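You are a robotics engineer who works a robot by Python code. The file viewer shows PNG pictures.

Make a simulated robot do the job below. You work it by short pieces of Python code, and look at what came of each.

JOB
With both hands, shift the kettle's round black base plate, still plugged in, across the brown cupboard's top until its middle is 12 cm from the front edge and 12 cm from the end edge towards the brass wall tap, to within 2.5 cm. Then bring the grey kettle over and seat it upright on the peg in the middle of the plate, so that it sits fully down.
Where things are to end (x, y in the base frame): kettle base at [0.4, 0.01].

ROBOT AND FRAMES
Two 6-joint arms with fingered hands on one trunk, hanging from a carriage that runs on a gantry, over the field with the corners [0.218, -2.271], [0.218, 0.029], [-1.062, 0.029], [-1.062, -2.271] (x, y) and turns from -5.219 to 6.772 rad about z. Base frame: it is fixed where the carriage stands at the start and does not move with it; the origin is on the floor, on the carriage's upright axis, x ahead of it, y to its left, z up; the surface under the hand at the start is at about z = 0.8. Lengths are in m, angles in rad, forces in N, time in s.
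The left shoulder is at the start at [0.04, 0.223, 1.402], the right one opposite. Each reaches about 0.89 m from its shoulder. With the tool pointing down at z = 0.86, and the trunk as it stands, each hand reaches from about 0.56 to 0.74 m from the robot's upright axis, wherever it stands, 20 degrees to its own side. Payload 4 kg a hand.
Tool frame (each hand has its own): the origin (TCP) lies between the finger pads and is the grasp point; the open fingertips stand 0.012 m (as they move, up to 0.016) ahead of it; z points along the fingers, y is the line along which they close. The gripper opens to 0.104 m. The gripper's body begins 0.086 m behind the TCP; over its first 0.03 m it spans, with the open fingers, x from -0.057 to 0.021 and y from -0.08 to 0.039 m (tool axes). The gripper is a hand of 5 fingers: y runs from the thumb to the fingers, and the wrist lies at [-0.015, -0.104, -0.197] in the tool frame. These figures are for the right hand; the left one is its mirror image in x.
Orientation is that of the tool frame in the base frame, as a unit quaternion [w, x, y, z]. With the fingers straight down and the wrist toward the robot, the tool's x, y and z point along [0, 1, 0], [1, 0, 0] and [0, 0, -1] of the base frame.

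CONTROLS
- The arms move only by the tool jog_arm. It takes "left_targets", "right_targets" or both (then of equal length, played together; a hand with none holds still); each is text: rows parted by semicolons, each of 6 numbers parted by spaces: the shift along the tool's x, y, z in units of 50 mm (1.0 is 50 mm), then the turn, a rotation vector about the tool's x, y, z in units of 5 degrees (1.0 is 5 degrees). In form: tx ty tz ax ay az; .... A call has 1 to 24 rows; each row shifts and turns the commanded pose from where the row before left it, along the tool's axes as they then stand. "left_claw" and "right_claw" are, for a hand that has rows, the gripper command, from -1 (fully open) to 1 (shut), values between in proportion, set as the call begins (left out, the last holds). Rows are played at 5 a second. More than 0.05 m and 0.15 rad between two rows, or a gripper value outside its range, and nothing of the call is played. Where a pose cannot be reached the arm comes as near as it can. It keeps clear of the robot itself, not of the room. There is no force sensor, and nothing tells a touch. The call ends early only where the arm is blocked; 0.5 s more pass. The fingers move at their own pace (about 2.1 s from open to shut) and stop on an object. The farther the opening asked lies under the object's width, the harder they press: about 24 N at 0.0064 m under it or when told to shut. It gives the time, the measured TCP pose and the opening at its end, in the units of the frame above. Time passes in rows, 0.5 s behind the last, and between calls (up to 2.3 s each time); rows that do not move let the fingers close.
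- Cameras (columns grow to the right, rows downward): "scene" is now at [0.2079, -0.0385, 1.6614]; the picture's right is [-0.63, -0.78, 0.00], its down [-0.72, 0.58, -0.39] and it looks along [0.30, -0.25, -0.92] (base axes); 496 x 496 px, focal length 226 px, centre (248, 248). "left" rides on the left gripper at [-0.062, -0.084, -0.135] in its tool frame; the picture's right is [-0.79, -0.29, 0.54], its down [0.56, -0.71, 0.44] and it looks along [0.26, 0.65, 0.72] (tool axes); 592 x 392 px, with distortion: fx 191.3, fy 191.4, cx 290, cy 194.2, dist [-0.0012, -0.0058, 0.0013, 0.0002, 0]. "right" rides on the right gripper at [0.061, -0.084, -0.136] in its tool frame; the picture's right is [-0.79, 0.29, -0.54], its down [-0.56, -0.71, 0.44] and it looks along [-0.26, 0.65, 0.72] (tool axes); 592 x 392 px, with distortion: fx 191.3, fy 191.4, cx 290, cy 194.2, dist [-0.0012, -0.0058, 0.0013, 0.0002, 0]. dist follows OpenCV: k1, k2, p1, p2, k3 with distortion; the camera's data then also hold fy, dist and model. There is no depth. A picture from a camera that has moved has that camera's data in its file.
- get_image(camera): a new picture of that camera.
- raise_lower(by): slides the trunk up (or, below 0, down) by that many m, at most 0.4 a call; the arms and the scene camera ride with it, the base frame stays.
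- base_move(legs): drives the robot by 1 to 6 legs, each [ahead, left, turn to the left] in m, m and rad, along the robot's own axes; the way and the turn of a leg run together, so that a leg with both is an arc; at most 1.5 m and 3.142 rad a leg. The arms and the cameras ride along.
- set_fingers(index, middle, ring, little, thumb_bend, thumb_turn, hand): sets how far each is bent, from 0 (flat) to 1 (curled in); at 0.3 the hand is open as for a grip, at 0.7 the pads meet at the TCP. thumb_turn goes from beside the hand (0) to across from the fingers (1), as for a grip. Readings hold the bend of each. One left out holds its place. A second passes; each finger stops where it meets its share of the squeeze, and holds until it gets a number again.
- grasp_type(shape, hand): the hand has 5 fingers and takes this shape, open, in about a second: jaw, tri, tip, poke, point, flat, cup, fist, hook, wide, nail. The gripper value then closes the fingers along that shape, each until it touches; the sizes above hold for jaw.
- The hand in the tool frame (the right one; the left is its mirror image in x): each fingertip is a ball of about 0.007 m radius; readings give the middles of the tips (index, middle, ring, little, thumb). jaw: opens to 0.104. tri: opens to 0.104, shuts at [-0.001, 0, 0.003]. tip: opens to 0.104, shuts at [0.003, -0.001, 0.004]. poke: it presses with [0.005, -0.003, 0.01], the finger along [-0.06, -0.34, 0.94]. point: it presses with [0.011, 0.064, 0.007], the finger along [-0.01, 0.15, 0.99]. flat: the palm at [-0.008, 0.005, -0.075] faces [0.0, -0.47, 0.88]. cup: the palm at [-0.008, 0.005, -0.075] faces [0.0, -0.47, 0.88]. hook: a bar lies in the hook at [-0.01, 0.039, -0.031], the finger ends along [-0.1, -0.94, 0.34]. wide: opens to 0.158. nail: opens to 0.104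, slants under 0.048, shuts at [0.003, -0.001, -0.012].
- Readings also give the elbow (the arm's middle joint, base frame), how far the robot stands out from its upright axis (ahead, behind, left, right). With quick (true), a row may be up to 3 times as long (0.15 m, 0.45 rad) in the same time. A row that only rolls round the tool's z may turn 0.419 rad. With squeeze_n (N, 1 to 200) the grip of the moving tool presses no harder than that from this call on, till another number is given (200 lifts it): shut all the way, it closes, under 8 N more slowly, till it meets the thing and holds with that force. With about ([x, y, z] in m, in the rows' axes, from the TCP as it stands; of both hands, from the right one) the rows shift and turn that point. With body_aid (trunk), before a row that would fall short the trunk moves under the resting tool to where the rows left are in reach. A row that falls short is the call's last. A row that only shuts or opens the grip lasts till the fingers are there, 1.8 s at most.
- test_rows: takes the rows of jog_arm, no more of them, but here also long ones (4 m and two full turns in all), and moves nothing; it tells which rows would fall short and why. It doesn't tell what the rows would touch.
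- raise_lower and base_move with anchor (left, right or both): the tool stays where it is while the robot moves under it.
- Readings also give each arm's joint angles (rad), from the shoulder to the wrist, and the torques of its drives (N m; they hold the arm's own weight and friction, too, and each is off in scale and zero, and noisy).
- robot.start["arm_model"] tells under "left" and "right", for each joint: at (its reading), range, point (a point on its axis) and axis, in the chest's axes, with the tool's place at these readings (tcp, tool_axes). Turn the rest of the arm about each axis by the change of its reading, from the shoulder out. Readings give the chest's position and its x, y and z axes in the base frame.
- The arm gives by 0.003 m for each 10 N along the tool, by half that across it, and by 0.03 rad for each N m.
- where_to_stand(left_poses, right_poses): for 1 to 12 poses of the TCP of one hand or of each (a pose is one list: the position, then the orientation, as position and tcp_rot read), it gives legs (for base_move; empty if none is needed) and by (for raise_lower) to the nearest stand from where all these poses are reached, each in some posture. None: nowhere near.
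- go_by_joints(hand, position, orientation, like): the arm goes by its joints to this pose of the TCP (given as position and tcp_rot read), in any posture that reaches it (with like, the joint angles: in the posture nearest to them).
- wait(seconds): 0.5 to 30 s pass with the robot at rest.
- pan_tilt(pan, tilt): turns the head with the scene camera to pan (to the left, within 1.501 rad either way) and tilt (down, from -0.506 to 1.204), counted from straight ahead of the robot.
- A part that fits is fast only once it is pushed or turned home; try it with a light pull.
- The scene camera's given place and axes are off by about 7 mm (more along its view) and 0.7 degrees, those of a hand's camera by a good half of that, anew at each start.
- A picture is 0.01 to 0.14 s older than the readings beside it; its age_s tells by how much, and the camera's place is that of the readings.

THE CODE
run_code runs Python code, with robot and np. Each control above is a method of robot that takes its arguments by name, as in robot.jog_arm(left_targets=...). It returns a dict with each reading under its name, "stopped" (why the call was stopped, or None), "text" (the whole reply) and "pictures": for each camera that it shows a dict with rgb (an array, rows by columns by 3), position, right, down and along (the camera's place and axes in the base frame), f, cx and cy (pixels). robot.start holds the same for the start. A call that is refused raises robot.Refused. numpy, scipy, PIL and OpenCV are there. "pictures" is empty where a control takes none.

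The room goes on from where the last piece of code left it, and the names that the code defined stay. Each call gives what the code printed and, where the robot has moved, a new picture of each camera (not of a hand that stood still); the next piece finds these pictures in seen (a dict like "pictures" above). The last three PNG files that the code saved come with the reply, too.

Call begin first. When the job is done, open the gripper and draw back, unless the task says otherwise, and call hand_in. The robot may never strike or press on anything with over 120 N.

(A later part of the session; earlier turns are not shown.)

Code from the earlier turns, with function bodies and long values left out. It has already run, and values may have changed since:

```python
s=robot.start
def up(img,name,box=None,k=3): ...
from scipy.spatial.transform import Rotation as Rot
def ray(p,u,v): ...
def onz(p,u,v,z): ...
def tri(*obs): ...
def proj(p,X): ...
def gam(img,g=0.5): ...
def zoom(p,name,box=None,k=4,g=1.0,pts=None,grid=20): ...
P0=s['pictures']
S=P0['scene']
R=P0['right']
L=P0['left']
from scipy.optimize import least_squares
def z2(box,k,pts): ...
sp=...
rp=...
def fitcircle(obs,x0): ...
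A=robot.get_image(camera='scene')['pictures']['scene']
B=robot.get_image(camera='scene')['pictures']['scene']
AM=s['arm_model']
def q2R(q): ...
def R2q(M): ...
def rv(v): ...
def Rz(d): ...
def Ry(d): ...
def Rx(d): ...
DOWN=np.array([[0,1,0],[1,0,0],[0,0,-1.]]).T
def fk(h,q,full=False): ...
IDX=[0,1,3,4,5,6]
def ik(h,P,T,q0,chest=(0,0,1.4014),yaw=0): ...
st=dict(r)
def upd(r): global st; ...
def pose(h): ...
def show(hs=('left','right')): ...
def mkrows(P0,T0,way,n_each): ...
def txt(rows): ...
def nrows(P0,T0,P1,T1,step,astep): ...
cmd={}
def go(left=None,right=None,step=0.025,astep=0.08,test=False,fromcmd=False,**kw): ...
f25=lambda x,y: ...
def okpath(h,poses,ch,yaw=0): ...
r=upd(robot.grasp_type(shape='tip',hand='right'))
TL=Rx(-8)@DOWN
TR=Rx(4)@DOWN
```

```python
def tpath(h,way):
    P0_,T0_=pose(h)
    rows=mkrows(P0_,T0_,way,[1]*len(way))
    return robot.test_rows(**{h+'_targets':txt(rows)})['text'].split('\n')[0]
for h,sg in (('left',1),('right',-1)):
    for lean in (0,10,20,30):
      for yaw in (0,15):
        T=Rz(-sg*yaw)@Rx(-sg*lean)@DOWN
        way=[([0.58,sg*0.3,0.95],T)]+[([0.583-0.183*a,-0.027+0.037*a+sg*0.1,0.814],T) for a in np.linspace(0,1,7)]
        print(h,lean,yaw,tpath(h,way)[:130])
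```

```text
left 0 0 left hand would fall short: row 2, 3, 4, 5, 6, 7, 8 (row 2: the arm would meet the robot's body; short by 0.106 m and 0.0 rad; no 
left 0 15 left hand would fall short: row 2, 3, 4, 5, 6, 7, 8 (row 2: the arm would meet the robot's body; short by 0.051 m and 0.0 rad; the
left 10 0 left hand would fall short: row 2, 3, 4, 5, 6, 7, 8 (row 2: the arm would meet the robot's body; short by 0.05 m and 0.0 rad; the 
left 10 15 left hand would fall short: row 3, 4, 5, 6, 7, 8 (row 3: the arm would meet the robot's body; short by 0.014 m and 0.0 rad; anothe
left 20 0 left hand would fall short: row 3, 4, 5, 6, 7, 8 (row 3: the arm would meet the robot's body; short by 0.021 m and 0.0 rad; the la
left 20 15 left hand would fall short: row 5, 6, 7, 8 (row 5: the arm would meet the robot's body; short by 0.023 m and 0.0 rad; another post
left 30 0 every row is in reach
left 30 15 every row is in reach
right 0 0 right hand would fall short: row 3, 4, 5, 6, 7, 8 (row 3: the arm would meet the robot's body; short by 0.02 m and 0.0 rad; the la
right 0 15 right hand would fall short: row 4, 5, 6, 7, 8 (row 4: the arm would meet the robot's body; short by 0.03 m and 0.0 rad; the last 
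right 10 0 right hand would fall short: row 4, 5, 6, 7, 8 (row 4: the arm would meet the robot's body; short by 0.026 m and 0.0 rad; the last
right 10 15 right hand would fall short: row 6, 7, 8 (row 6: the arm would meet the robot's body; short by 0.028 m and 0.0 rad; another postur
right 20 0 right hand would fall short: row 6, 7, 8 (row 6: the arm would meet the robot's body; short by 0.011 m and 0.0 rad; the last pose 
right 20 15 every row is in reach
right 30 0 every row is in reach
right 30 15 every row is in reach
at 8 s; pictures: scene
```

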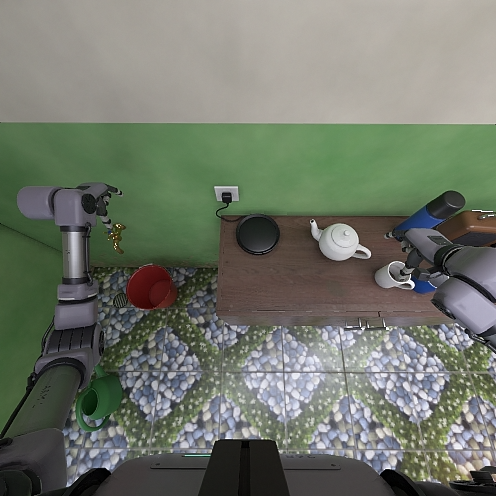

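```python
TL=Rx(-30)@DOWN;TR=Rx(15)@DOWN
l=([0.52,0.13,0.93],TL);rr=([0.50,-0.17,1.0],TR)
t=go(left=l,right=rr,test=True);print(t)
if 'short' not in t:
    go(left=l,right=rr,left_claw=-0.05,right_claw=-0.05);show();print(st['left_fingertips'],st['right_fingertips'])
```

```text
every row is in reach
left fingertips at the last pose, as now bent (base frame): [[0.578, 0.12, 0.932], [0.517, 0.163, 0.965], [0.514, 0.181, 0.964], [0.511, 0.198, 0.962], [0.461, 0.13, 0.928]]
right fingertips at the last pose, as now bent (base frame): [[0.557, -0.159, 0.999], [0.497, -0.192, 1.04], [0.493, -0.208, 1.039], [0.49, -0.226, 1.043], [0.441, -0.17, 0.997]]
t 11.3 stopped None base [-0.0339, 0.0109, 0.003] chest [-0.0349, 0.0128, 1.4026]
left [0.5203, 0.1308, 0.9292] [0.181, 0.684, 0.683, -0.18] w 0.0532 q [0.204, -0.14, 0.0, 1.611, 0.312, -1.143, 0.124] 
   tau [12.97, -1.74, -0.52, 8.4, -0.28, 0.82, -0.03] bend [0.5, 0.93, 0.95, 0.96, 0.5, 1.0]
right [0.5002, -0.171, 0.9976] [-0.094, 0.701, 0.701, 0.092] w 0.0539 q [0.215, -0.126, 0.0, 1.864, 0.098, -1.429, 0.093] 
   tau [13.76, -2.13, -0.02, 6.94, -0.54, 0.76, -0.09] bend [0.5, 0.93, 0.95, 0.96, 0.5, 1.0]
[[-0.0093, 0.0329, 0.0037], [0.0096, -0.0039, -0.0475], [0.0258, -0.0067, -0.0557], [0.0417, -0.0088, -0.062], [0.0002, -0.0346, 0.0035]] [[0.0087, 0.0341, 0.0045], [-0.0107, -0.0039, -0.0471], [-0.026, -0.0068, -0.0551], [-0.0423, -0.0087, -0.0619], [0.0, -0.0352, 0.0033]]
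at 11 s; pictures: scene, right, left
```

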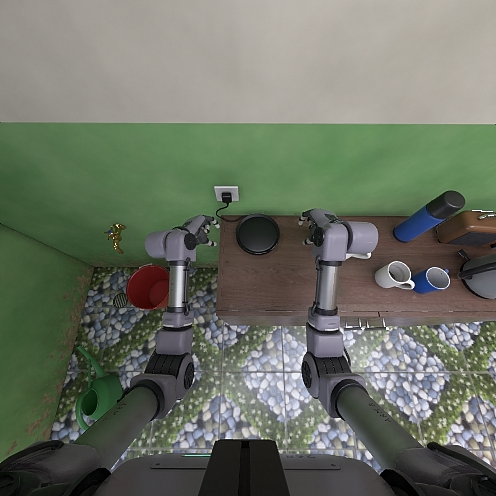

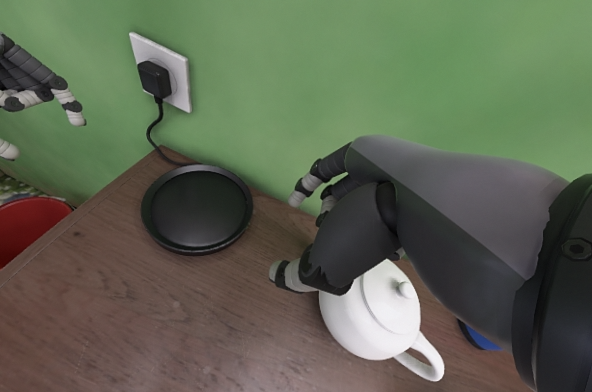

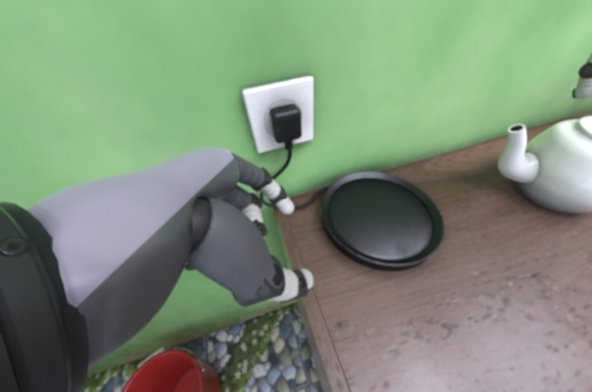

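```python
P1=dict(seen)
zoom(P1['right'],'a.png',(130,135,270,270),8,0.5,grid=10)
zoom(P1['left'],'b.png',(280,150,460,285),7,0.5,grid=10)
zoom(P1['scene'],'c.png',(380,170,496,335),7,0.7,grid=10)
```

```text
at 11 s; pictures: a.png, b.png, c.png
```

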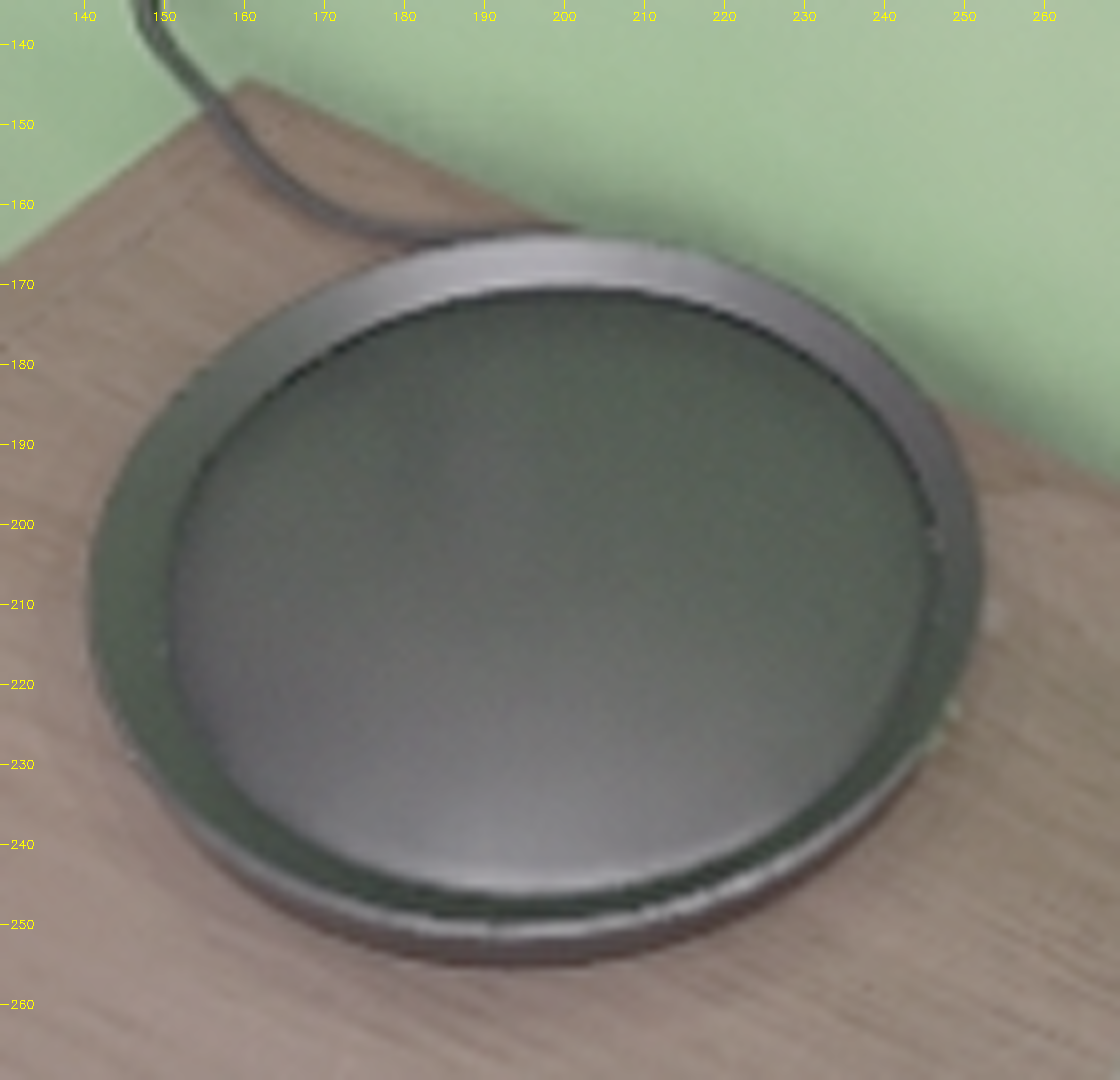

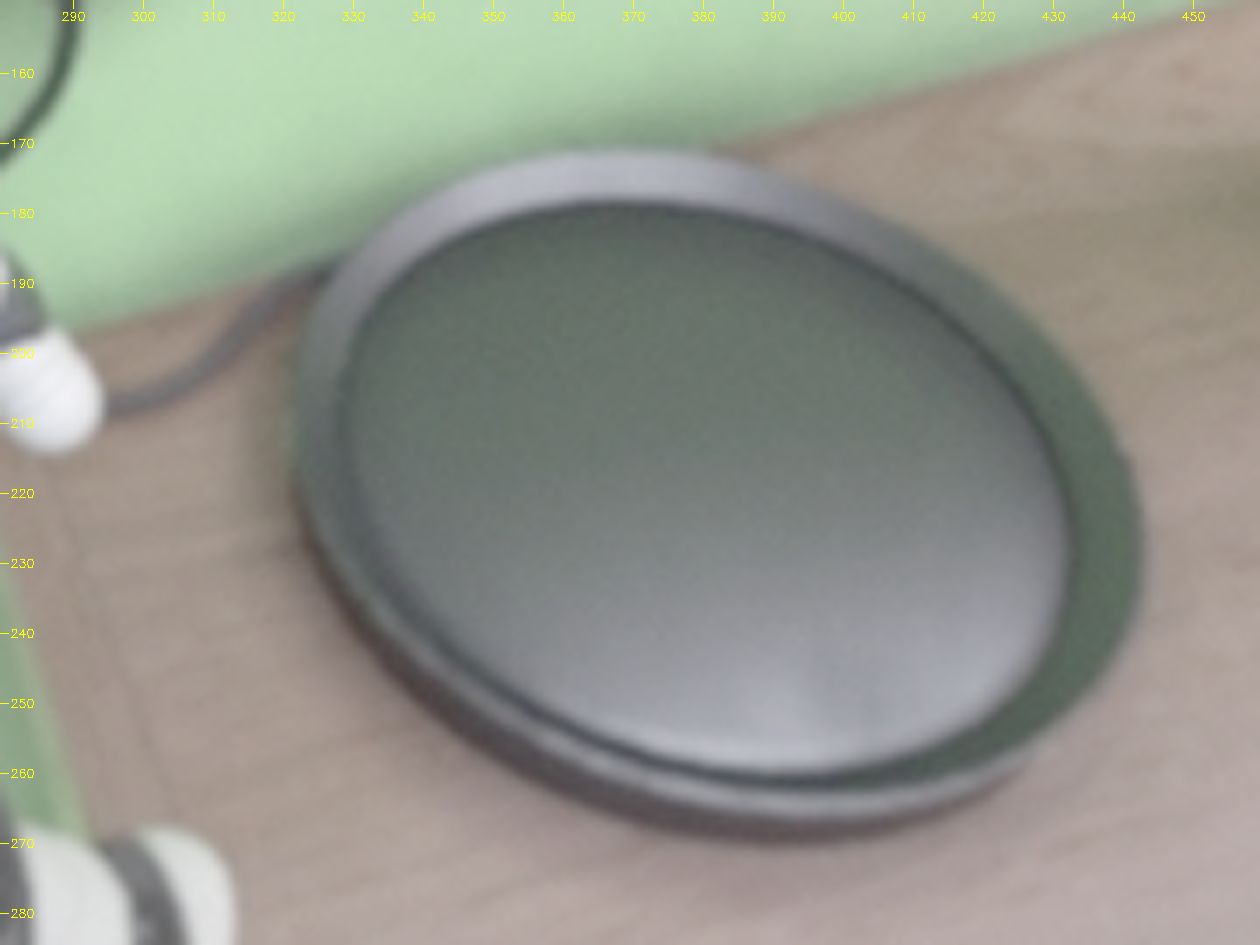

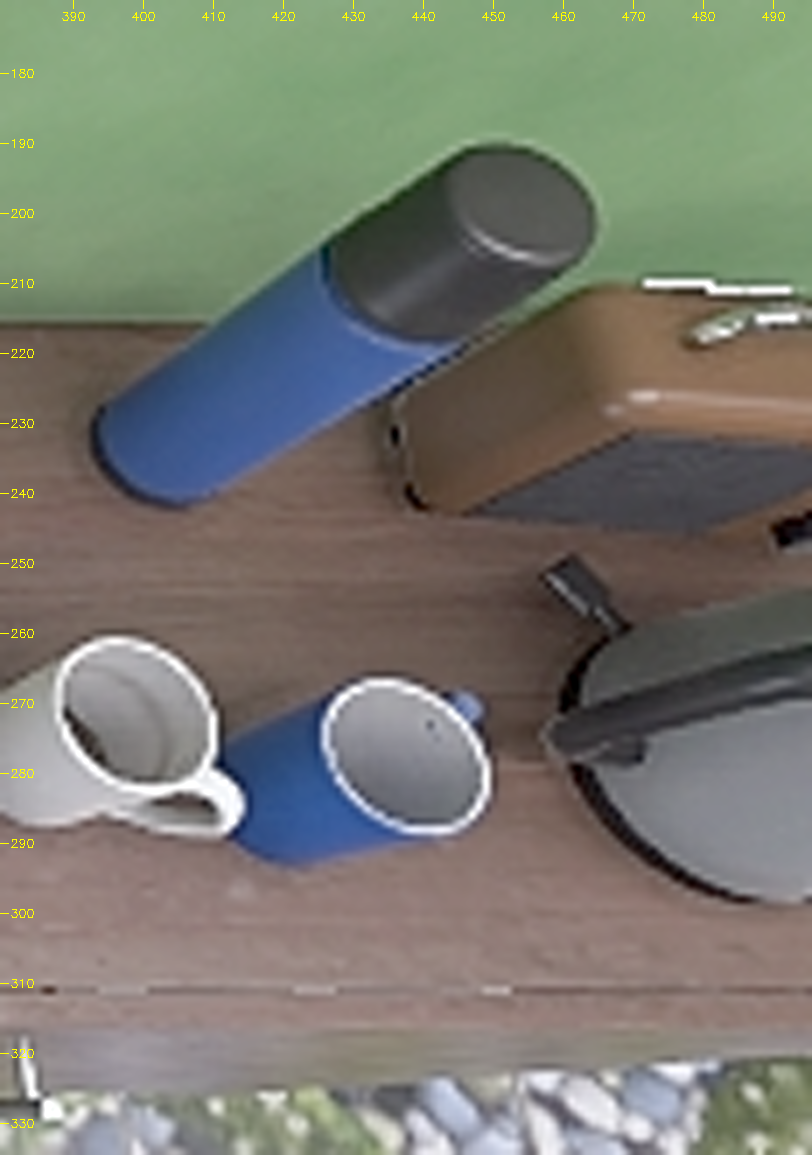

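```python
R1,L1,S1=P1['right'],P1['left'],P1['scene']
rt=z2((130,135),8,[(88,590),(120,470),(230,345),(400,257),(560,234),(720,255),(870,335),(960,450),(986,570),(950,715),(850,825),(700,905),(520,935),(330,900),(200,825),(115,715)])
lt=z2((280,150),7,[(296,400),(330,285),(440,190),(620,149),(800,180),(960,270),(1090,400),(1143,540),(1105,680),(1000,770),(830,810),(650,785),(480,700),(350,570)])
ri=z2((130,135),8,[(166,620),(200,480),(330,345),(560,287),(760,330),(900,450),(935,570),(890,720),(740,850),(540,895),(330,850),(210,745)])
li=z2((280,150),7,[(340,420),(390,290),(500,220),(630,200),(800,235),(950,320),(1050,440),(1070,550),(1020,690),(900,762),(780,772),(600,725),(430,610)])
rb=z2((130,135),8,[(270,900),(380,950),(520,968),(660,950),(780,900),(870,830)])
lb=z2((280,150),7,[(330,610),(420,705),(540,785),(660,828),(790,843),(900,828),(980,797)])
print('top',fitcircle([(R1,rt),(L1,lt)],[.58,-.02,.82,.09]))
print('inner',fitcircle([(R1,ri),(L1,li)],[.58,-.02,.82,.08]))
c=fitcircle([(R1,rt),(L1,lt)],[.58,-.02,.82,.09])[0]
for z in (0.795,0.8,0.805):
    print(z,[np.round([np.hypot(*(onz(p,u,v,z)[:2]-c[:2])) for u,v in pts],4) for p,pts in ((R1,rb),(L1,lb))])
print('corner',tri((R1,*z2((130,135),8,[(249,77)])[0]),(L,492,149)))
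print('spout',tri((L1,516,128),(R,*f25(481,346))))
print('socket corner',tri((R1,130,33),(L1,243,90)),tri((R1,190,112),(L1,314,139)))
print('left tip seen by right',proj(R1,pose('left')[0]+pose('left')[1]@np.array(st['left_fingertips'][0])))
```

```text
top (array([ 0.5859, -0.0279,  0.813 ,  0.0928]), np.float64(0.003095667637825633))
inner (array([ 0.5839, -0.0283,  0.8066,  0.0812]), np.float64(0.003114671010563253))
0.795 [array([0.0905, 0.0912, 0.0915, 0.0922, 0.0926, 0.0926]), array([0.0943, 0.094 , 0.0951, 0.0956, 0.0959, 0.096 , 0.0963])]
0.8 [array([0.0914, 0.0925, 0.0931, 0.0938, 0.094 , 0.0936]), array([0.096 , 0.0962, 0.0974, 0.0978, 0.0977, 0.0972, 0.0969])]
0.805 [array([0.0924, 0.0939, 0.0947, 0.0954, 0.0954, 0.0946]), array([0.0978, 0.0985, 0.0998, 0.0999, 0.0994, 0.0985, 0.0976])]
corner (array([0.6766, 0.1306, 0.7953]), [0.0051, 0.0051])
spout (array([ 0.5891, -0.2278,  0.9116]), [0.0038, 0.0038])
socket corner (array([0.68  , 0.1345, 0.9975]), [0.0024, 0.0024]) (array([0.6766, 0.0488, 0.9145]), [0.0046, 0.0046])
left tip seen by right [[ 73.0512 121.9322]]
at 11 s; pictures: none, as the robot has not moved
```

```python
LOG=[]
def snap():
    d={c:robot.get_image(camera=c)['pictures'][c] for c in ('scene','left','right')}
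    LOG.append((d,dict(st)));return d
LOG.append((P0,dict(s)));LOG.append((P1,dict(st)))
def tips(h):
    P,T=pose(h);return np.array(st[h+'_fingertips'])@T.T+P
def contact(h,c,lean,phi=5,gap=0.0,z=0.811,Rp=0.091):
    sg=1 if h=='left' else -1
    ft=np.array(FT[h]);a,b=ft[0],ft[4]
    e2=(a-b)/np.linalg.norm(a-b);e3=np.array([0,0,1.]);e3=e3-e2*(e2@e3);e3/=np.linalg.norm(e3);e1=np.cross(e2,e3)
    E=np.array([e1,e2,e3]).T
    T=Rz(-sg*phi)@Rx(-sg*lean)@DOWN@E.T
    hw=np.linalg.norm(a-b)/2;d=np.sqrt((Rp+0.007)**2-hw**2)+gap
    m=np.array([c[0],c[1],z])+Rz(-sg*phi)@np.array([0,sg*d,0])
    return m-T@((a+b)/2),T
FT={h:st[h+'_fingertips'] for h in ('left','right')}
l=contact('left',(0.50,-0.027),35,gap=0.01,z=0.835);print(l)
print(go(left=l,test=True))
go(left=l,step=0.015);show(['left']);print(tips('left')[[0,4]])
for z in np.arange(0.820,0.7975,-0.003):
    go(left=contact('left',(0.50,-0.027),35,gap=0.01,z=z),fromcmd=True,step=0.005)
    print(round(z,4),tips('left')[[0,4],2],(pose('left')[0]-cmd['left'][0]).round(4),st['left_joint torques'])
    if tips('left')[[0,4],2].mean()-z>0.002: break
```

```text
(array([0.5096, 0.0803, 0.8353]), array([[-0.0682,  0.9966, -0.0471],
       [ 0.82  ,  0.0291, -0.5716],
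       [-0.5683, -0.0776, -0.8191]]))
every row is in reach
left fingertips at the last pose, as now bent (base frame): [[0.544, 0.071, 0.835], [0.508, 0.115, 0.869], [0.504, 0.133, 0.867], [0.501, 0.15, 0.863], [0.475, 0.077, 0.836]]
t 13.4 stopped None base [-0.0339, 0.0109, 0.003] chest [-0.0349, 0.0129, 1.4026]
left [0.5091, 0.0816, 0.8348] [0.189, 0.655, 0.693, -0.235] w 0.0532 q [0.22, -0.188, 0.0, 1.281, 0.372, -0.888, 0.099] 
   tau [13.17, -3.92, -0.54, 8.14, -0.38, 0.73, -0.05] bend [0.5, 0.93, 0.95, 0.96, 0.5, 1.0]
[[0.5424 0.0729 0.8345]
 [0.4744 0.0787 0.8345]]
0.82 [0.821 0.821] [ 0.0009 -0.001   0.001 ] [13.52, -2.88, -0.43, 8.08, -0.37, 0.73, -0.11]
0.817 [0.8175 0.8175] [-0.0004 -0.0013  0.0005] [13.72, -3.08, -0.35, 8.29, -0.26, 0.66, -0.15]
0.814 [0.8151 0.8151] [ 0.0008 -0.0011  0.0011] [13.98, -2.74, -0.24, 8.05, -0.28, 0.73, -0.09]
0.811 [0.8119 0.8119] [-0.0003 -0.0002  0.0009] [13.84, -3.07, -0.32, 8.01, -0.25, 0.69, -0.1]
0.808 [0.8079 0.8089] [ 0.0009 -0.0016  0.001 ] [12.46, -2.37, -0.32, 7.56, -0.36, 0.6, -0.15]
0.805 [0.8069 0.8095] [0.0017 0.0006 0.0029] [9.52, -1.46, -0.3, 5.05, -0.78, 0.25, -0.27]
at 17 s; pictures: scene, left
```

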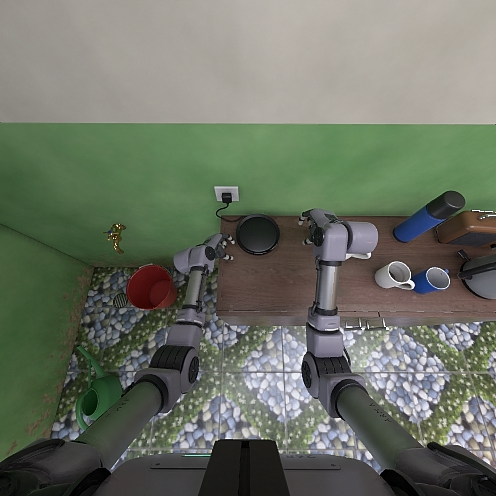

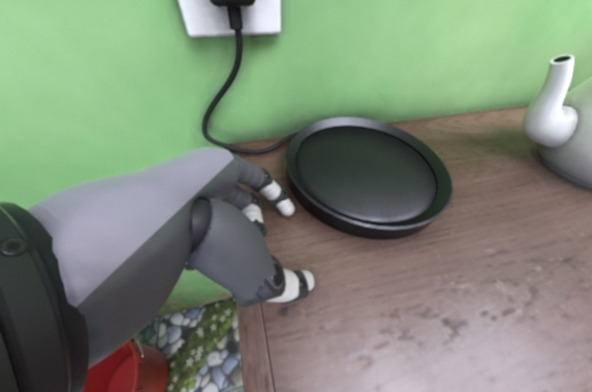

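```python
LOG.append((dict(seen),dict(st)))
C0=np.array([0.583,-0.027])
go(left=contact('left',(0.50,-0.027),35,gap=0.02,z=0.835),fromcmd=True,step=0.008)
l=contact('left',C0,30,gap=0.018,z=0.835);r1=contact('right',(0.51,-0.027),15,gap=0.013,z=0.86)
t=go(left=l,right=r1,test=True);print(t)
assert 'short' not in t
go(left=l,right=r1,step=0.015);snap()
l=contact('left',C0,30,gap=0.014,z=0.82);r2=contact('right',C0,3,gap=0.013,z=0.835)
t=go(left=l,right=r2,test=True);print(t)
assert 'short' not in t
go(left=l,right=r2,step=0.01);show();print(tips('left')[[0,4]],tips('right')[[0,4]])
```

```text
every row is in reach
left fingertips at the last pose, as now bent (base frame): [[0.628, 0.079, 0.834], [0.591, 0.119, 0.872], [0.587, 0.137, 0.871], [0.584, 0.154, 0.869], [0.558, 0.084, 0.835]]
right fingertips at the last pose, as now bent (base frame): [[0.554, -0.128, 0.86], [0.515, -0.158, 0.905], [0.511, -0.176, 0.908], [0.509, -0.193, 0.911], [0.484, -0.135, 0.859]]
every row is in reach
left fingertips at the last pose, as now bent (base frame): [[0.628, 0.076, 0.818], [0.591, 0.116, 0.856], [0.588, 0.134, 0.855], [0.585, 0.151, 0.854], [0.559, 0.082, 0.819]]
right fingertips at the last pose, as now bent (base frame): [[0.628, -0.128, 0.835], [0.589, -0.149, 0.885], [0.585, -0.165, 0.892], [0.582, -0.181, 0.898], [0.559, -0.135, 0.835]]
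t 22.9 stopped None base [-0.0339, 0.0109, 0.003] chest [-0.0348, 0.0128, 1.4026]
left [0.5947, 0.0847, 0.8196] [0.161, 0.666, 0.7, -0.2] w 0.0553 q [0.56, -0.168, 0.0, 0.731, 0.358, -0.67, 0.058] 
   tau [18.34, -3.28, -0.28, 7.62, -0.43, 0.68, -0.06] bend [0.49, 0.93, 0.95, 0.96, 0.48, 1.0]
right [0.593, -0.1369, 0.8373] [-0.016, 0.719, 0.694, 0.022] w 0.0539 q [0.464, -0.206, 0.0, 0.913, -0.274, -0.737, 0.227] 
   tau [17.25, -3.37, -0.14, 7.44, -0.8, 0.69, -0.12] bend [0.5, 0.93, 0.95, 0.96, 0.5, 1.0]
[[0.629  0.076  0.8187]
 [0.5595 0.082  0.8194]] [[ 0.6274 -0.1292  0.8335]
 [ 0.5579 -0.1355  0.8337]]
at 23 s; pictures: scene, right, left
```

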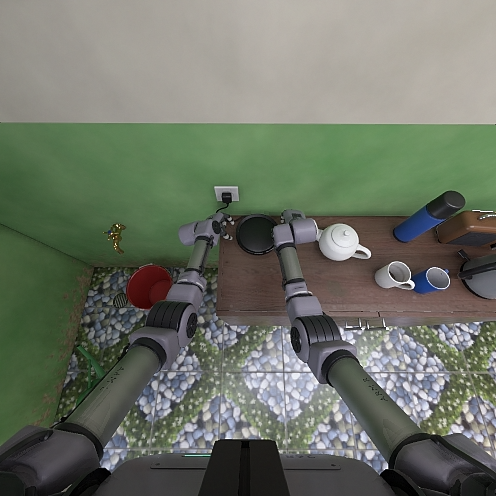

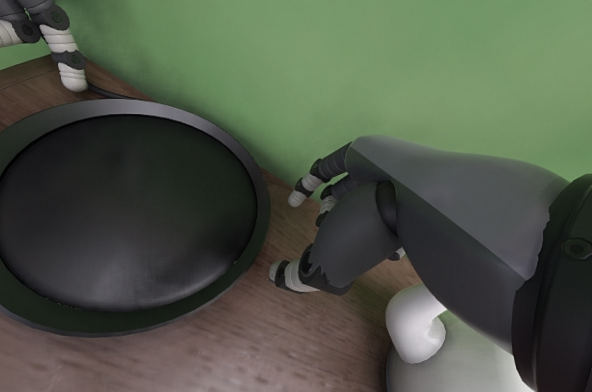

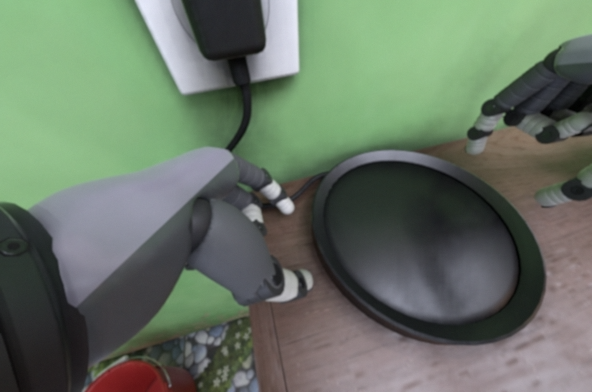

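```python
P2=dict(seen);LOG.append((P2,dict(st)))
tp=np.r_[tips('left')[[0,4]],tips('right')[[0,4]]]
for h in ('left','right'): print(h,proj(P2[h],tp).round(1))
zoom(P2['right'],'a.png',(0,40,340,345),4,0.6,pts=tp,grid=20)
zoom(P2['left'],'b.png',(250,110,592,360),4,0.6,pts=tp,grid=20)
zoom(P2['scene'],'c.png',(200,180,330,270),10,0.6,pts=tp,grid=10)
```

```text
left [[289.7 200.7]
 [305.3 271.7]
 [475.7 145.9]
 [548.1 194.2]]
right [[ 71.8  82. ]
 [-40.5 121.4]
 [289.6 201.7]
 [273.2 273.7]]
at 23 s; pictures: a.png, b.png, c.png
```

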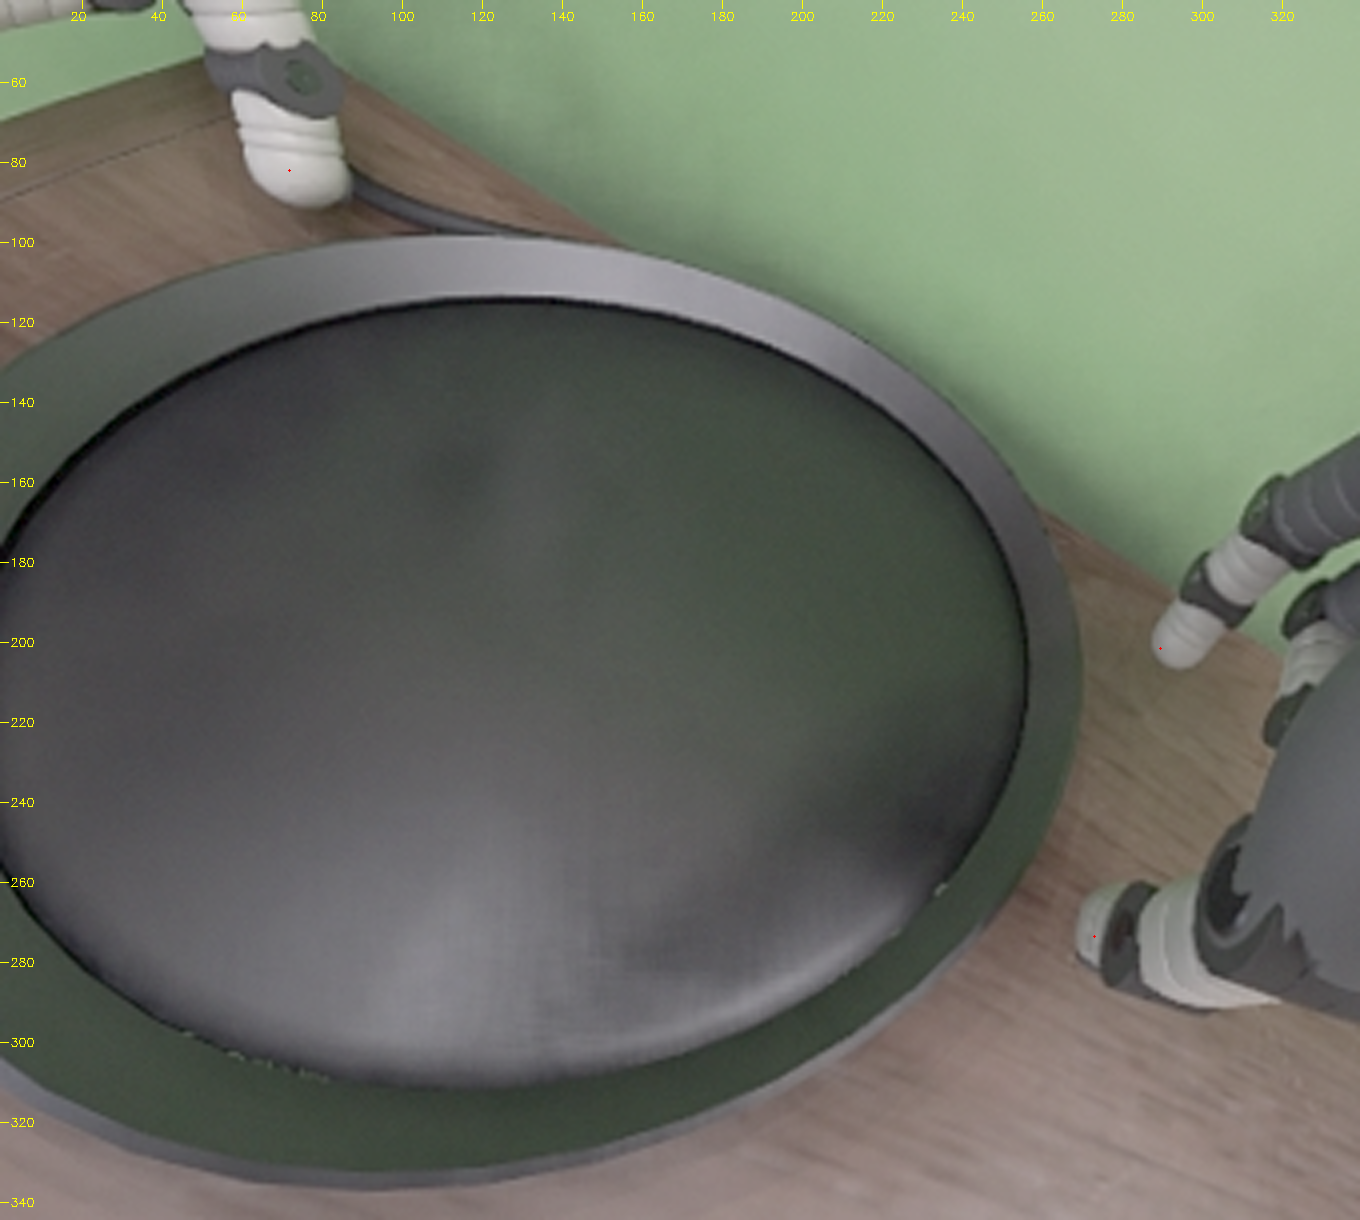

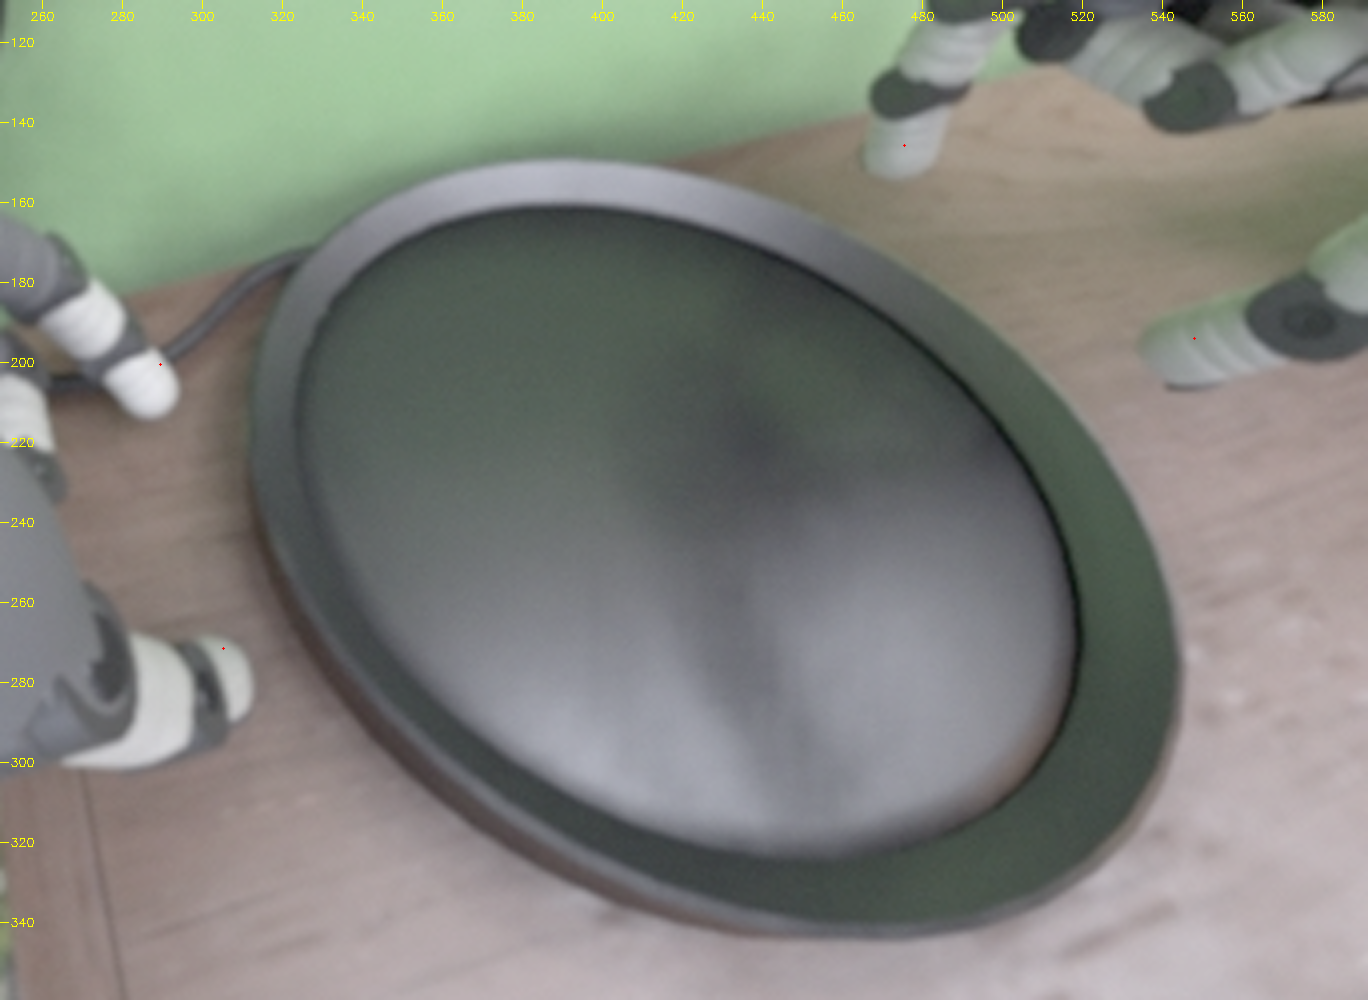

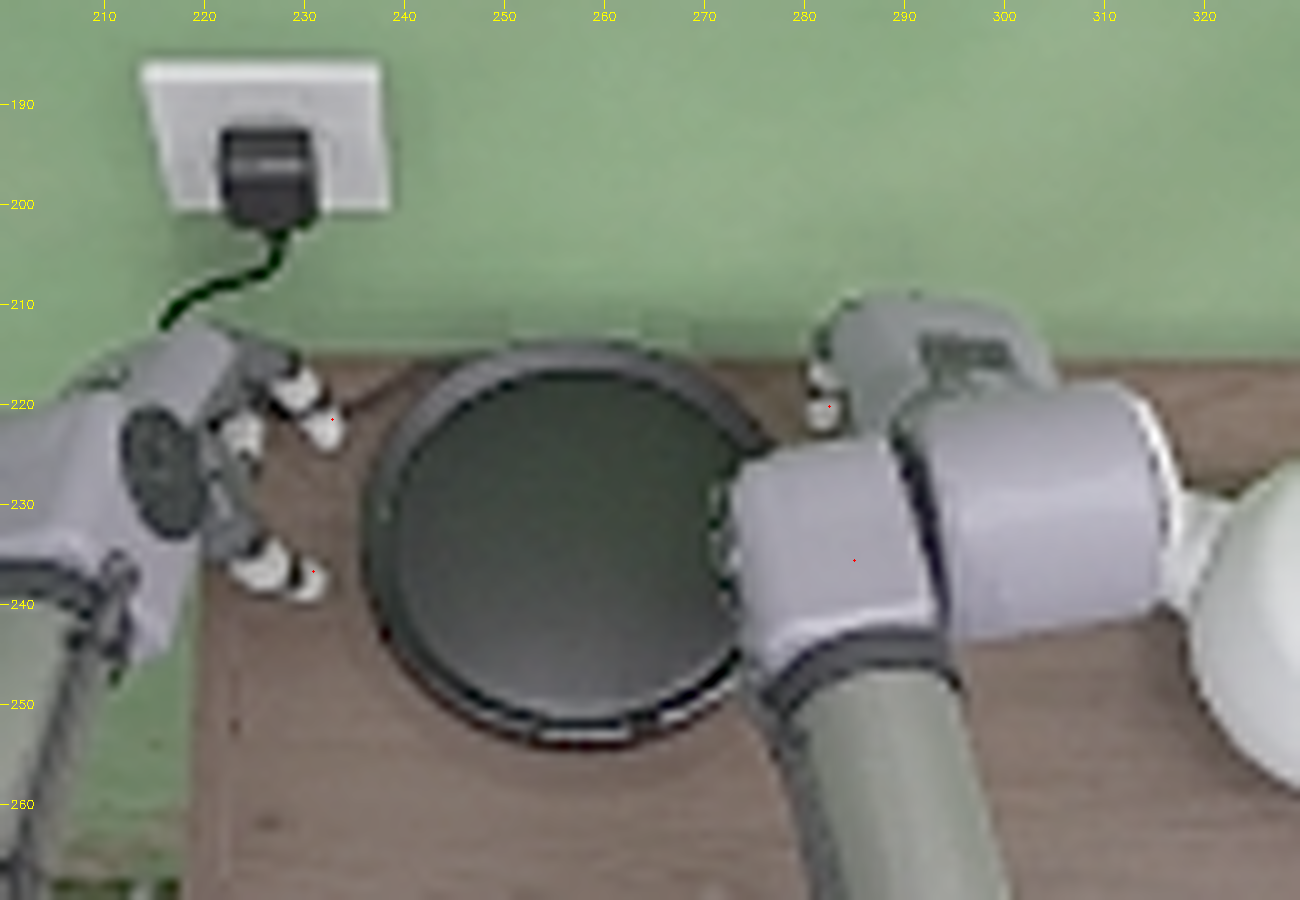

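```python
CAL={c:np.zeros(6) for c in ('scene','left','right')}
def cal(p,c,x=None):
    x=CAL[c] if x is None else x
    M=np.array([p['right'],p['down'],p['along']]).T
    U,_,V=np.linalg.svd(M);M=U@V
    M2=M@rv(x[3:]);q=dict(p);q['position']=np.array(p['position'])+M@x[:3]
    q['right'],q['down'],q['along']=M2[:,0],M2[:,1],M2[:,2];return q
R2,L2,S2=P2['right'],P2['left'],P2['scene']
known=[]  # cam, pic, uv, X, sigma
for c,p,box,k,lst in (('right',R2,(0,40),4,[(0,(297,170)),(2,(1180,642)),(3,(1112,928))]),('left',L2,(250,110),4,[(0,(149,390)),(1,(215,681)),(2,(900,148)),(3,(1185,350))]),('scene',S2,(200,180),10,[(0,(326,433)),(1,(308,585)),(2,(822,412))])):
    for i,xy in lst: known.append((c,p,z2(box,k,[xy])[0],tp[i],1.3 if c!='scene' else .5))
feats={'corner':[('scene',S,(141.1,273.3)),('right',R,z2((0,40),7,[(417,62)])[0]),('left',L,(492,149)),('right',R1,z2((130,135),8,[(249,77)])[0])],
 'spout':[('scene',A,f25(775,574)),('scene',B,f25(389,804)),('right',R,f25(481,346)),('left',L1,(516,128)),('left',LOG[2][0]['left'],(561.5,59))],
 'knob':[('scene',S,(255.9,216.3)),('right',R,(230.5,186.9)),('right',R1,(405,289))],
 'sockTL':[('right',R1,(130,33)),('left',L1,(243,90)),('scene',S2,z2((200,180),10,[(141,62)])[0])]}
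rt2=z2((0,40),4,[(0,360),(150,285),(320,245),(500,236),(700,268),(880,345),(1010,465),(1075,610),(1080,720),(1030,865),(900,1005),(700,1125),(380,1190),(150,1160),(0,1095)])
lt2=z2((250,110),4,[(250,440),(280,290),(390,195),(560,158),(750,190),(950,295),(1100,450),(1183,660),(1150,810),(1030,905),(880,938),(680,915),(500,825),(340,670)])
ri2=z2((0,40),4,[(0,555),(130,405),(320,322),(520,297),(750,340),(930,445),(1020,600),(1015,760),(930,905),(740,1030),(470,1090),(200,1040),(30,905)])
li2=z2((250,110),4,[(297,420),(330,305),(430,228),(570,205),(780,255),(950,370),(1060,530),(1080,650),(1040,770),(940,838),(800,857),(600,810),(420,690)])
st2=z2((200,180),10,[(360,540),(390,440),(470,365),(575,340),(690,365),(760,425),(700,712),(590,745),(470,715),(390,640)])
circ={'top':[('right',R1,rt),('left',L1,lt),('right',R2,rt2),('left',L2,lt2),('right',R,rp),('scene',S,sp),('scene',S2,st2)],'inner':[('right',R1,ri),('left',L1,li),('right',R2,ri2),('left',L2,li2)]}
def circres(p,pts,c,z,r):
    th=np.linspace(0,2*np.pi,241);uv=proj(p,np.c_[c[0]+r*np.cos(th),c[1]+r*np.sin(th),np.full_like(th,z)])
    out=[]
    for q in np.array(pts):
        i=np.argmin(((uv[:-1]-q)**2).sum(1));t=uv[i+1]-uv[i-1 if i else -2];t/=np.linalg.norm(t);d=q-uv[i];out.append(t[0]*d[1]-t[1]*d[0])
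    return np.array(out)
names=list(feats)
def bres(x):
    cc=dict(zip(('scene','left','right'),x[:18].reshape(3,6)));r=[]
    for c in cc: r+=list(cc[c]/(np.r_[[.005]*3,[.008]*3] if c=='scene' else np.r_[[.003]*3,[.005]*3]))
    for c,p,uv,X,sg in known: r+=list((proj(cal(p,c,cc[c]),X)[0]-uv)/sg)
    for i,n in enumerate(names):
        for c,p,uv in feats[n]: r+=list((proj(cal(p,c,cc[c]),x[24+3*i:27+3*i])[0]-uv)/0.7)
    for n,(z,rad) in (('top',x[20:22]),('inner',x[22:24])):
        for c,p,pts in circ[n]: r+=list(circres(cal(p,c,cc[c]),pts,x[18:20],z,rad)/1.0)
    r.append((x[26]-0.801)/0.001)
    return np.array(r)
x0=np.r_[np.zeros(18),.583,-.027,.82,.09,.812,.08,np.concatenate([tri(*[(p,*uv) for c,p,uv in feats[n]])[0] for n in names])]
o=least_squares(bres,x0,x_scale=0.003,loss='soft_l1',diff_step=None)
print(np.std(bres(x0)),np.std(o.fun));print(o.x[:18].reshape(3,6),o.x[18:24],o.x[24:].reshape(-1,3))
for c,v in zip(('scene','left','right'),o.x[:18].reshape(3,6)): CAL[c]=v
for z in (0.801,): print([np.round([np.hypot(*(onz(cal(p,c),u,v,z)[:2]-o.x[18:20])) for u,v in pts],4) for c,p,pts in (('right',R1,rb),('left',L1,lb))])
Ac=cal(A,'scene')
for x,y in ((548,557),(532,814),(536,802),(900,803)): print(x,y,onz(Ac,*f25(x,y),0.801))
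```

```text
3.3308746905315387 0.7421880779839688
[[ 0.0022 -0.0006 -0.0017  0.0031  0.0002 -0.0047]
 [ 0.0027 -0.0041  0.0014  0.0052  0.0024  0.0021]
 [-0.0035 -0.0005  0.0014 -0.0055 -0.0038  0.0004]] [ 0.5804 -0.0285  0.8235  0.0899  0.8167  0.0789] [[ 0.6737  0.1287  0.8006]
 [ 0.587  -0.2269  0.9142]
 [ 0.5248 -0.3329  0.9439]
 [ 0.6723  0.1298  1.0012]]
[array([0.089 , 0.0892, 0.0891, 0.0893, 0.0893, 0.089 ]), array([0.0903, 0.0881, 0.0876, 0.0873, 0.0872, 0.0874, 0.0881])]
548 557 [0.6706 0.1228 0.801 ]
532 814 [0.2551 0.1241 0.801 ]
536 802 [0.2716 0.1194 0.801 ]
900 803 [ 0.2732 -0.4088  0.801 ]
at 23 s; pictures: none, as the robot has not moved
```

```python
C0=o.x[18:20].copy();FT={h:st[h+'_fingertips'] for h in ('left','right')}
def both(c,gap,ll,lr,z=0.8135,**kw):
    l=contact('left',c,ll,gap=gap,z=z,Rp=0.0895);r_=contact('right',c,lr,gap=gap,z=z,Rp=0.0895)
    return go(left=l,right=r_,**kw)
def rep():
    for h in ('left','right'): print(' ',h,'err',(pose(h)[0]-cmd[h][0]).round(4),'tips',tips(h)[[0,4]].round(4).tolist(),st[h+'_joint torques'])
t=both(C0,-0.003,30,4,test=True);print(t.split('\n')[0]);assert 'short' not in t
both(C0,0.008,30,4,step=0.006);rep()
for g in (0.003,0.0,-0.0025):
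    both(C0,g,30,4,step=0.003,fromcmd=True);print(g);rep()
```

```text
every row is in reach
  left err [-0.0008  0.0002  0.0003] tips [[0.6228, 0.0663, 0.8136], [0.5533, 0.0723, 0.8139]] [17.29, -3.31, -0.54, 7.91, -0.4, 0.68, -0.05]
  right err [-0.      0.0017  0.0007] tips [[0.6237, -0.1215, 0.8141], [0.5541, -0.1272, 0.8143]] [18.05, -3.28, -0.07, 7.21, -0.86, 0.74, -0.07]
0.003
  left err [-0.      0.0005  0.0001] tips [[0.6232, 0.0616, 0.8135], [0.5537, 0.0676, 0.8137]] [17.91, -3.42, -0.34, 7.38, -0.5, 0.75, -0.05]
  right err [0.0021 0.0004 0.0019] tips [[0.6254, -0.1178, 0.8153], [0.5558, -0.1235, 0.8155]] [18.1, -4.17, -0.04, 6.99, -0.83, 0.75, -0.08]
0.0
  left err [-0.0015 -0.0004 -0.0008] tips [[0.6214, 0.0577, 0.8125], [0.5515, 0.0647, 0.8115]] [17.79, -4.2, -0.41, 7.86, -0.26, 0.67, -0.08]
  right err [ 0.0008 -0.0012  0.0013] tips [[0.6238, -0.1165, 0.8147], [0.554, -0.1237, 0.8147]] [18.04, -5.51, 0.02, 6.7, -0.66, 0.79, -0.01]
-0.0025
  left err [-0.0007  0.0006 -0.0006] tips [[0.622, 0.0562, 0.8127], [0.5521, 0.0632, 0.8117]] [18.08, -6.4, -0.46, 7.6, 0.11, 0.52, 0.06]
  right err [ 0.002  -0.0012  0.0008] tips [[0.6248, -0.114, 0.8142], [0.5548, -0.1222, 0.8141]] [18.02, -6.94, -0.05, 6.9, -0.21, 0.88, 0.08]
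at 26 s; pictures: scene, right, left
```

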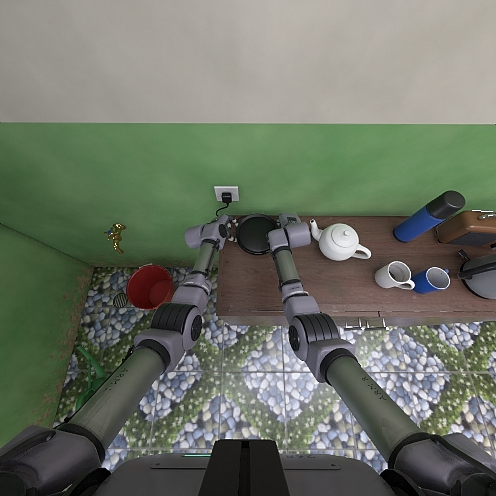

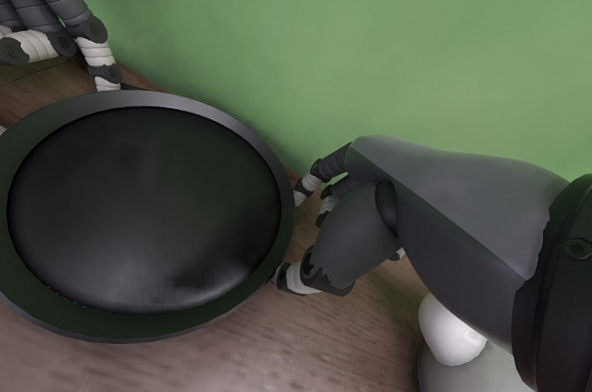

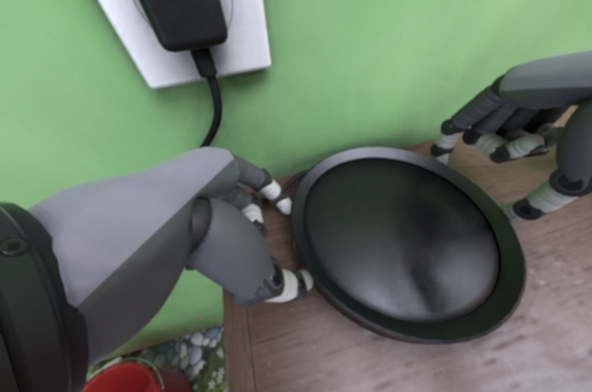

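```python
CT=np.array([0.396,0.007])
def sched(a): return C0+(CT-C0)*a, 30+4*a, 4+30*a
def stroke(a0,a1,n,gap=-0.0028,test=False):
    ws={'left':[],'right':[]}
    for a in np.linspace(a0,a1,n+1)[1:]:
        c,ll,lr=sched(a)
        ws['left'].append(contact('left',c,ll,gap=gap,z=0.8138,Rp=0.0895));ws['right'].append(contact('right',c,lr,gap=gap,z=0.813,Rp=0.0895))
    kw={h+'_targets':txt(mkrows(*cmd[h],ws[h],[1]*n)) for h in ws}
    if test: return robot.test_rows(**kw)['text']
    r=upd(robot.jog_arm(**kw))
    for h in ws: cmd[h]=ws[h][-1]
    print('stopped',r['stopped']);rep()
t=stroke(0,1,20,test=True);print(t);assert 'short' not in t
stroke(0,0.33,16)
```

```text
left hand would fall short: row 6, 7, 8, 9, 10, 11, 12, 13, 14, 15, 16, 17, 18, 19, 20 (row 6: the arm would meet the robot's body; short by 0.009 m and 0.0 rad; another posture of the arm reaches the last pose; with body_aid the robot looks for a place from which the rows are in reach)
right hand would fall short: row 3, 4, 5, 6, 7, 8, 9, 10, 11, 12, 13, 14, 15, 16, 17, 18, 19, 20 (row 3: the arm would meet the robot's body; short by 0.007 m and 0.017 rad; another posture of the arm reaches the last pose; with body_aid the robot looks for a place from which the rows are in reach)
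left fingertips at the last pose, as now bent (base frame): [[0.438, 0.09, 0.814], [0.401, 0.133, 0.848], [0.398, 0.151, 0.846], [0.395, 0.168, 0.843], [0.369, 0.097, 0.814]]
right fingertips at the last pose, as now bent (base frame): [[0.439, -0.075, 0.815], [0.402, -0.119, 0.848], [0.398, -0.136, 0.846], [0.395, -0.153, 0.843], [0.369, -0.083, 0.813]]
Traceback (most recent call last):
  File "code16", line 14, in <module>
    t=stroke(0,1,20,test=True);print(t);assert 'short' not in t
                                               ^^^^^^^^^^^^^^^^
AssertionError
at 26 s; pictures: scene
```

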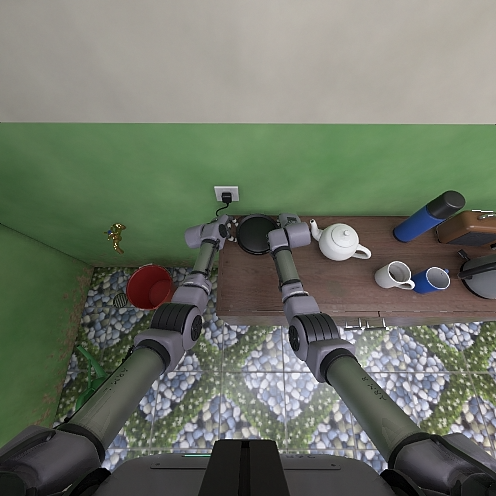

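```python
def bmove(legs,**kw):
    c0=np.array(st['chest position']);A0=np.array(st['chest axes']).T
    h0=st['robot x, y, heading'][2]
    r=upd(robot.base_move(legs=legs,**kw))
    c1=np.array(st['chest position']);Rr=rv([0,0,st['robot x, y, heading'][2]-h0])
    for h in list(cmd): cmd[h]=(c1+Rr@(cmd[h][0]-c0),Rr@cmd[h][1])
    return r
bmove([[-0.05,0.004,0]]);show();rep()
```

```text
t 29.0 stopped None base [-0.0842, 0.0179, 0.0] chest [-0.0842, 0.0148, 1.4016]
left [0.5382, 0.0689, 0.8139] [0.163, 0.666, 0.701, -0.198] w 0.052 q [0.546, -0.199, 0.0, 0.719, 0.316, -0.63, 0.077] 
   tau [17.79, -7.31, -0.52, 7.22, 0.07, 0.43, -0.02] bend [0.5, 0.94, 0.96, 0.97, 0.51, 1.0]
right [0.5388, -0.1175, 0.8181] [-0.022, 0.722, 0.691, 0.027] w 0.06 q [0.475, -0.222, 0.0, 0.813, -0.314, -0.654, 0.286] 
   tau [17.99, -7.6, -0.02, 7.09, -0.24, 0.97, 0.14] bend [0.49, 0.93, 0.95, 0.96, 0.45, 0.99]
  left err [-0.001   0.0045  0.0009] tips [[0.5715, 0.0604, 0.8125], [0.5054, 0.0665, 0.8129]] [17.79, -7.31, -0.52, 7.22, 0.07, 0.43, -0.02]
  right err [0.0003 0.0026 0.002 ] tips [[0.5733, -0.11, 0.8144], [0.5012, -0.1155, 0.8147]] [17.99, -7.6, -0.02, 7.09, -0.24, 0.97, 0.14]
at 29 s; pictures: scene, right, left
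```

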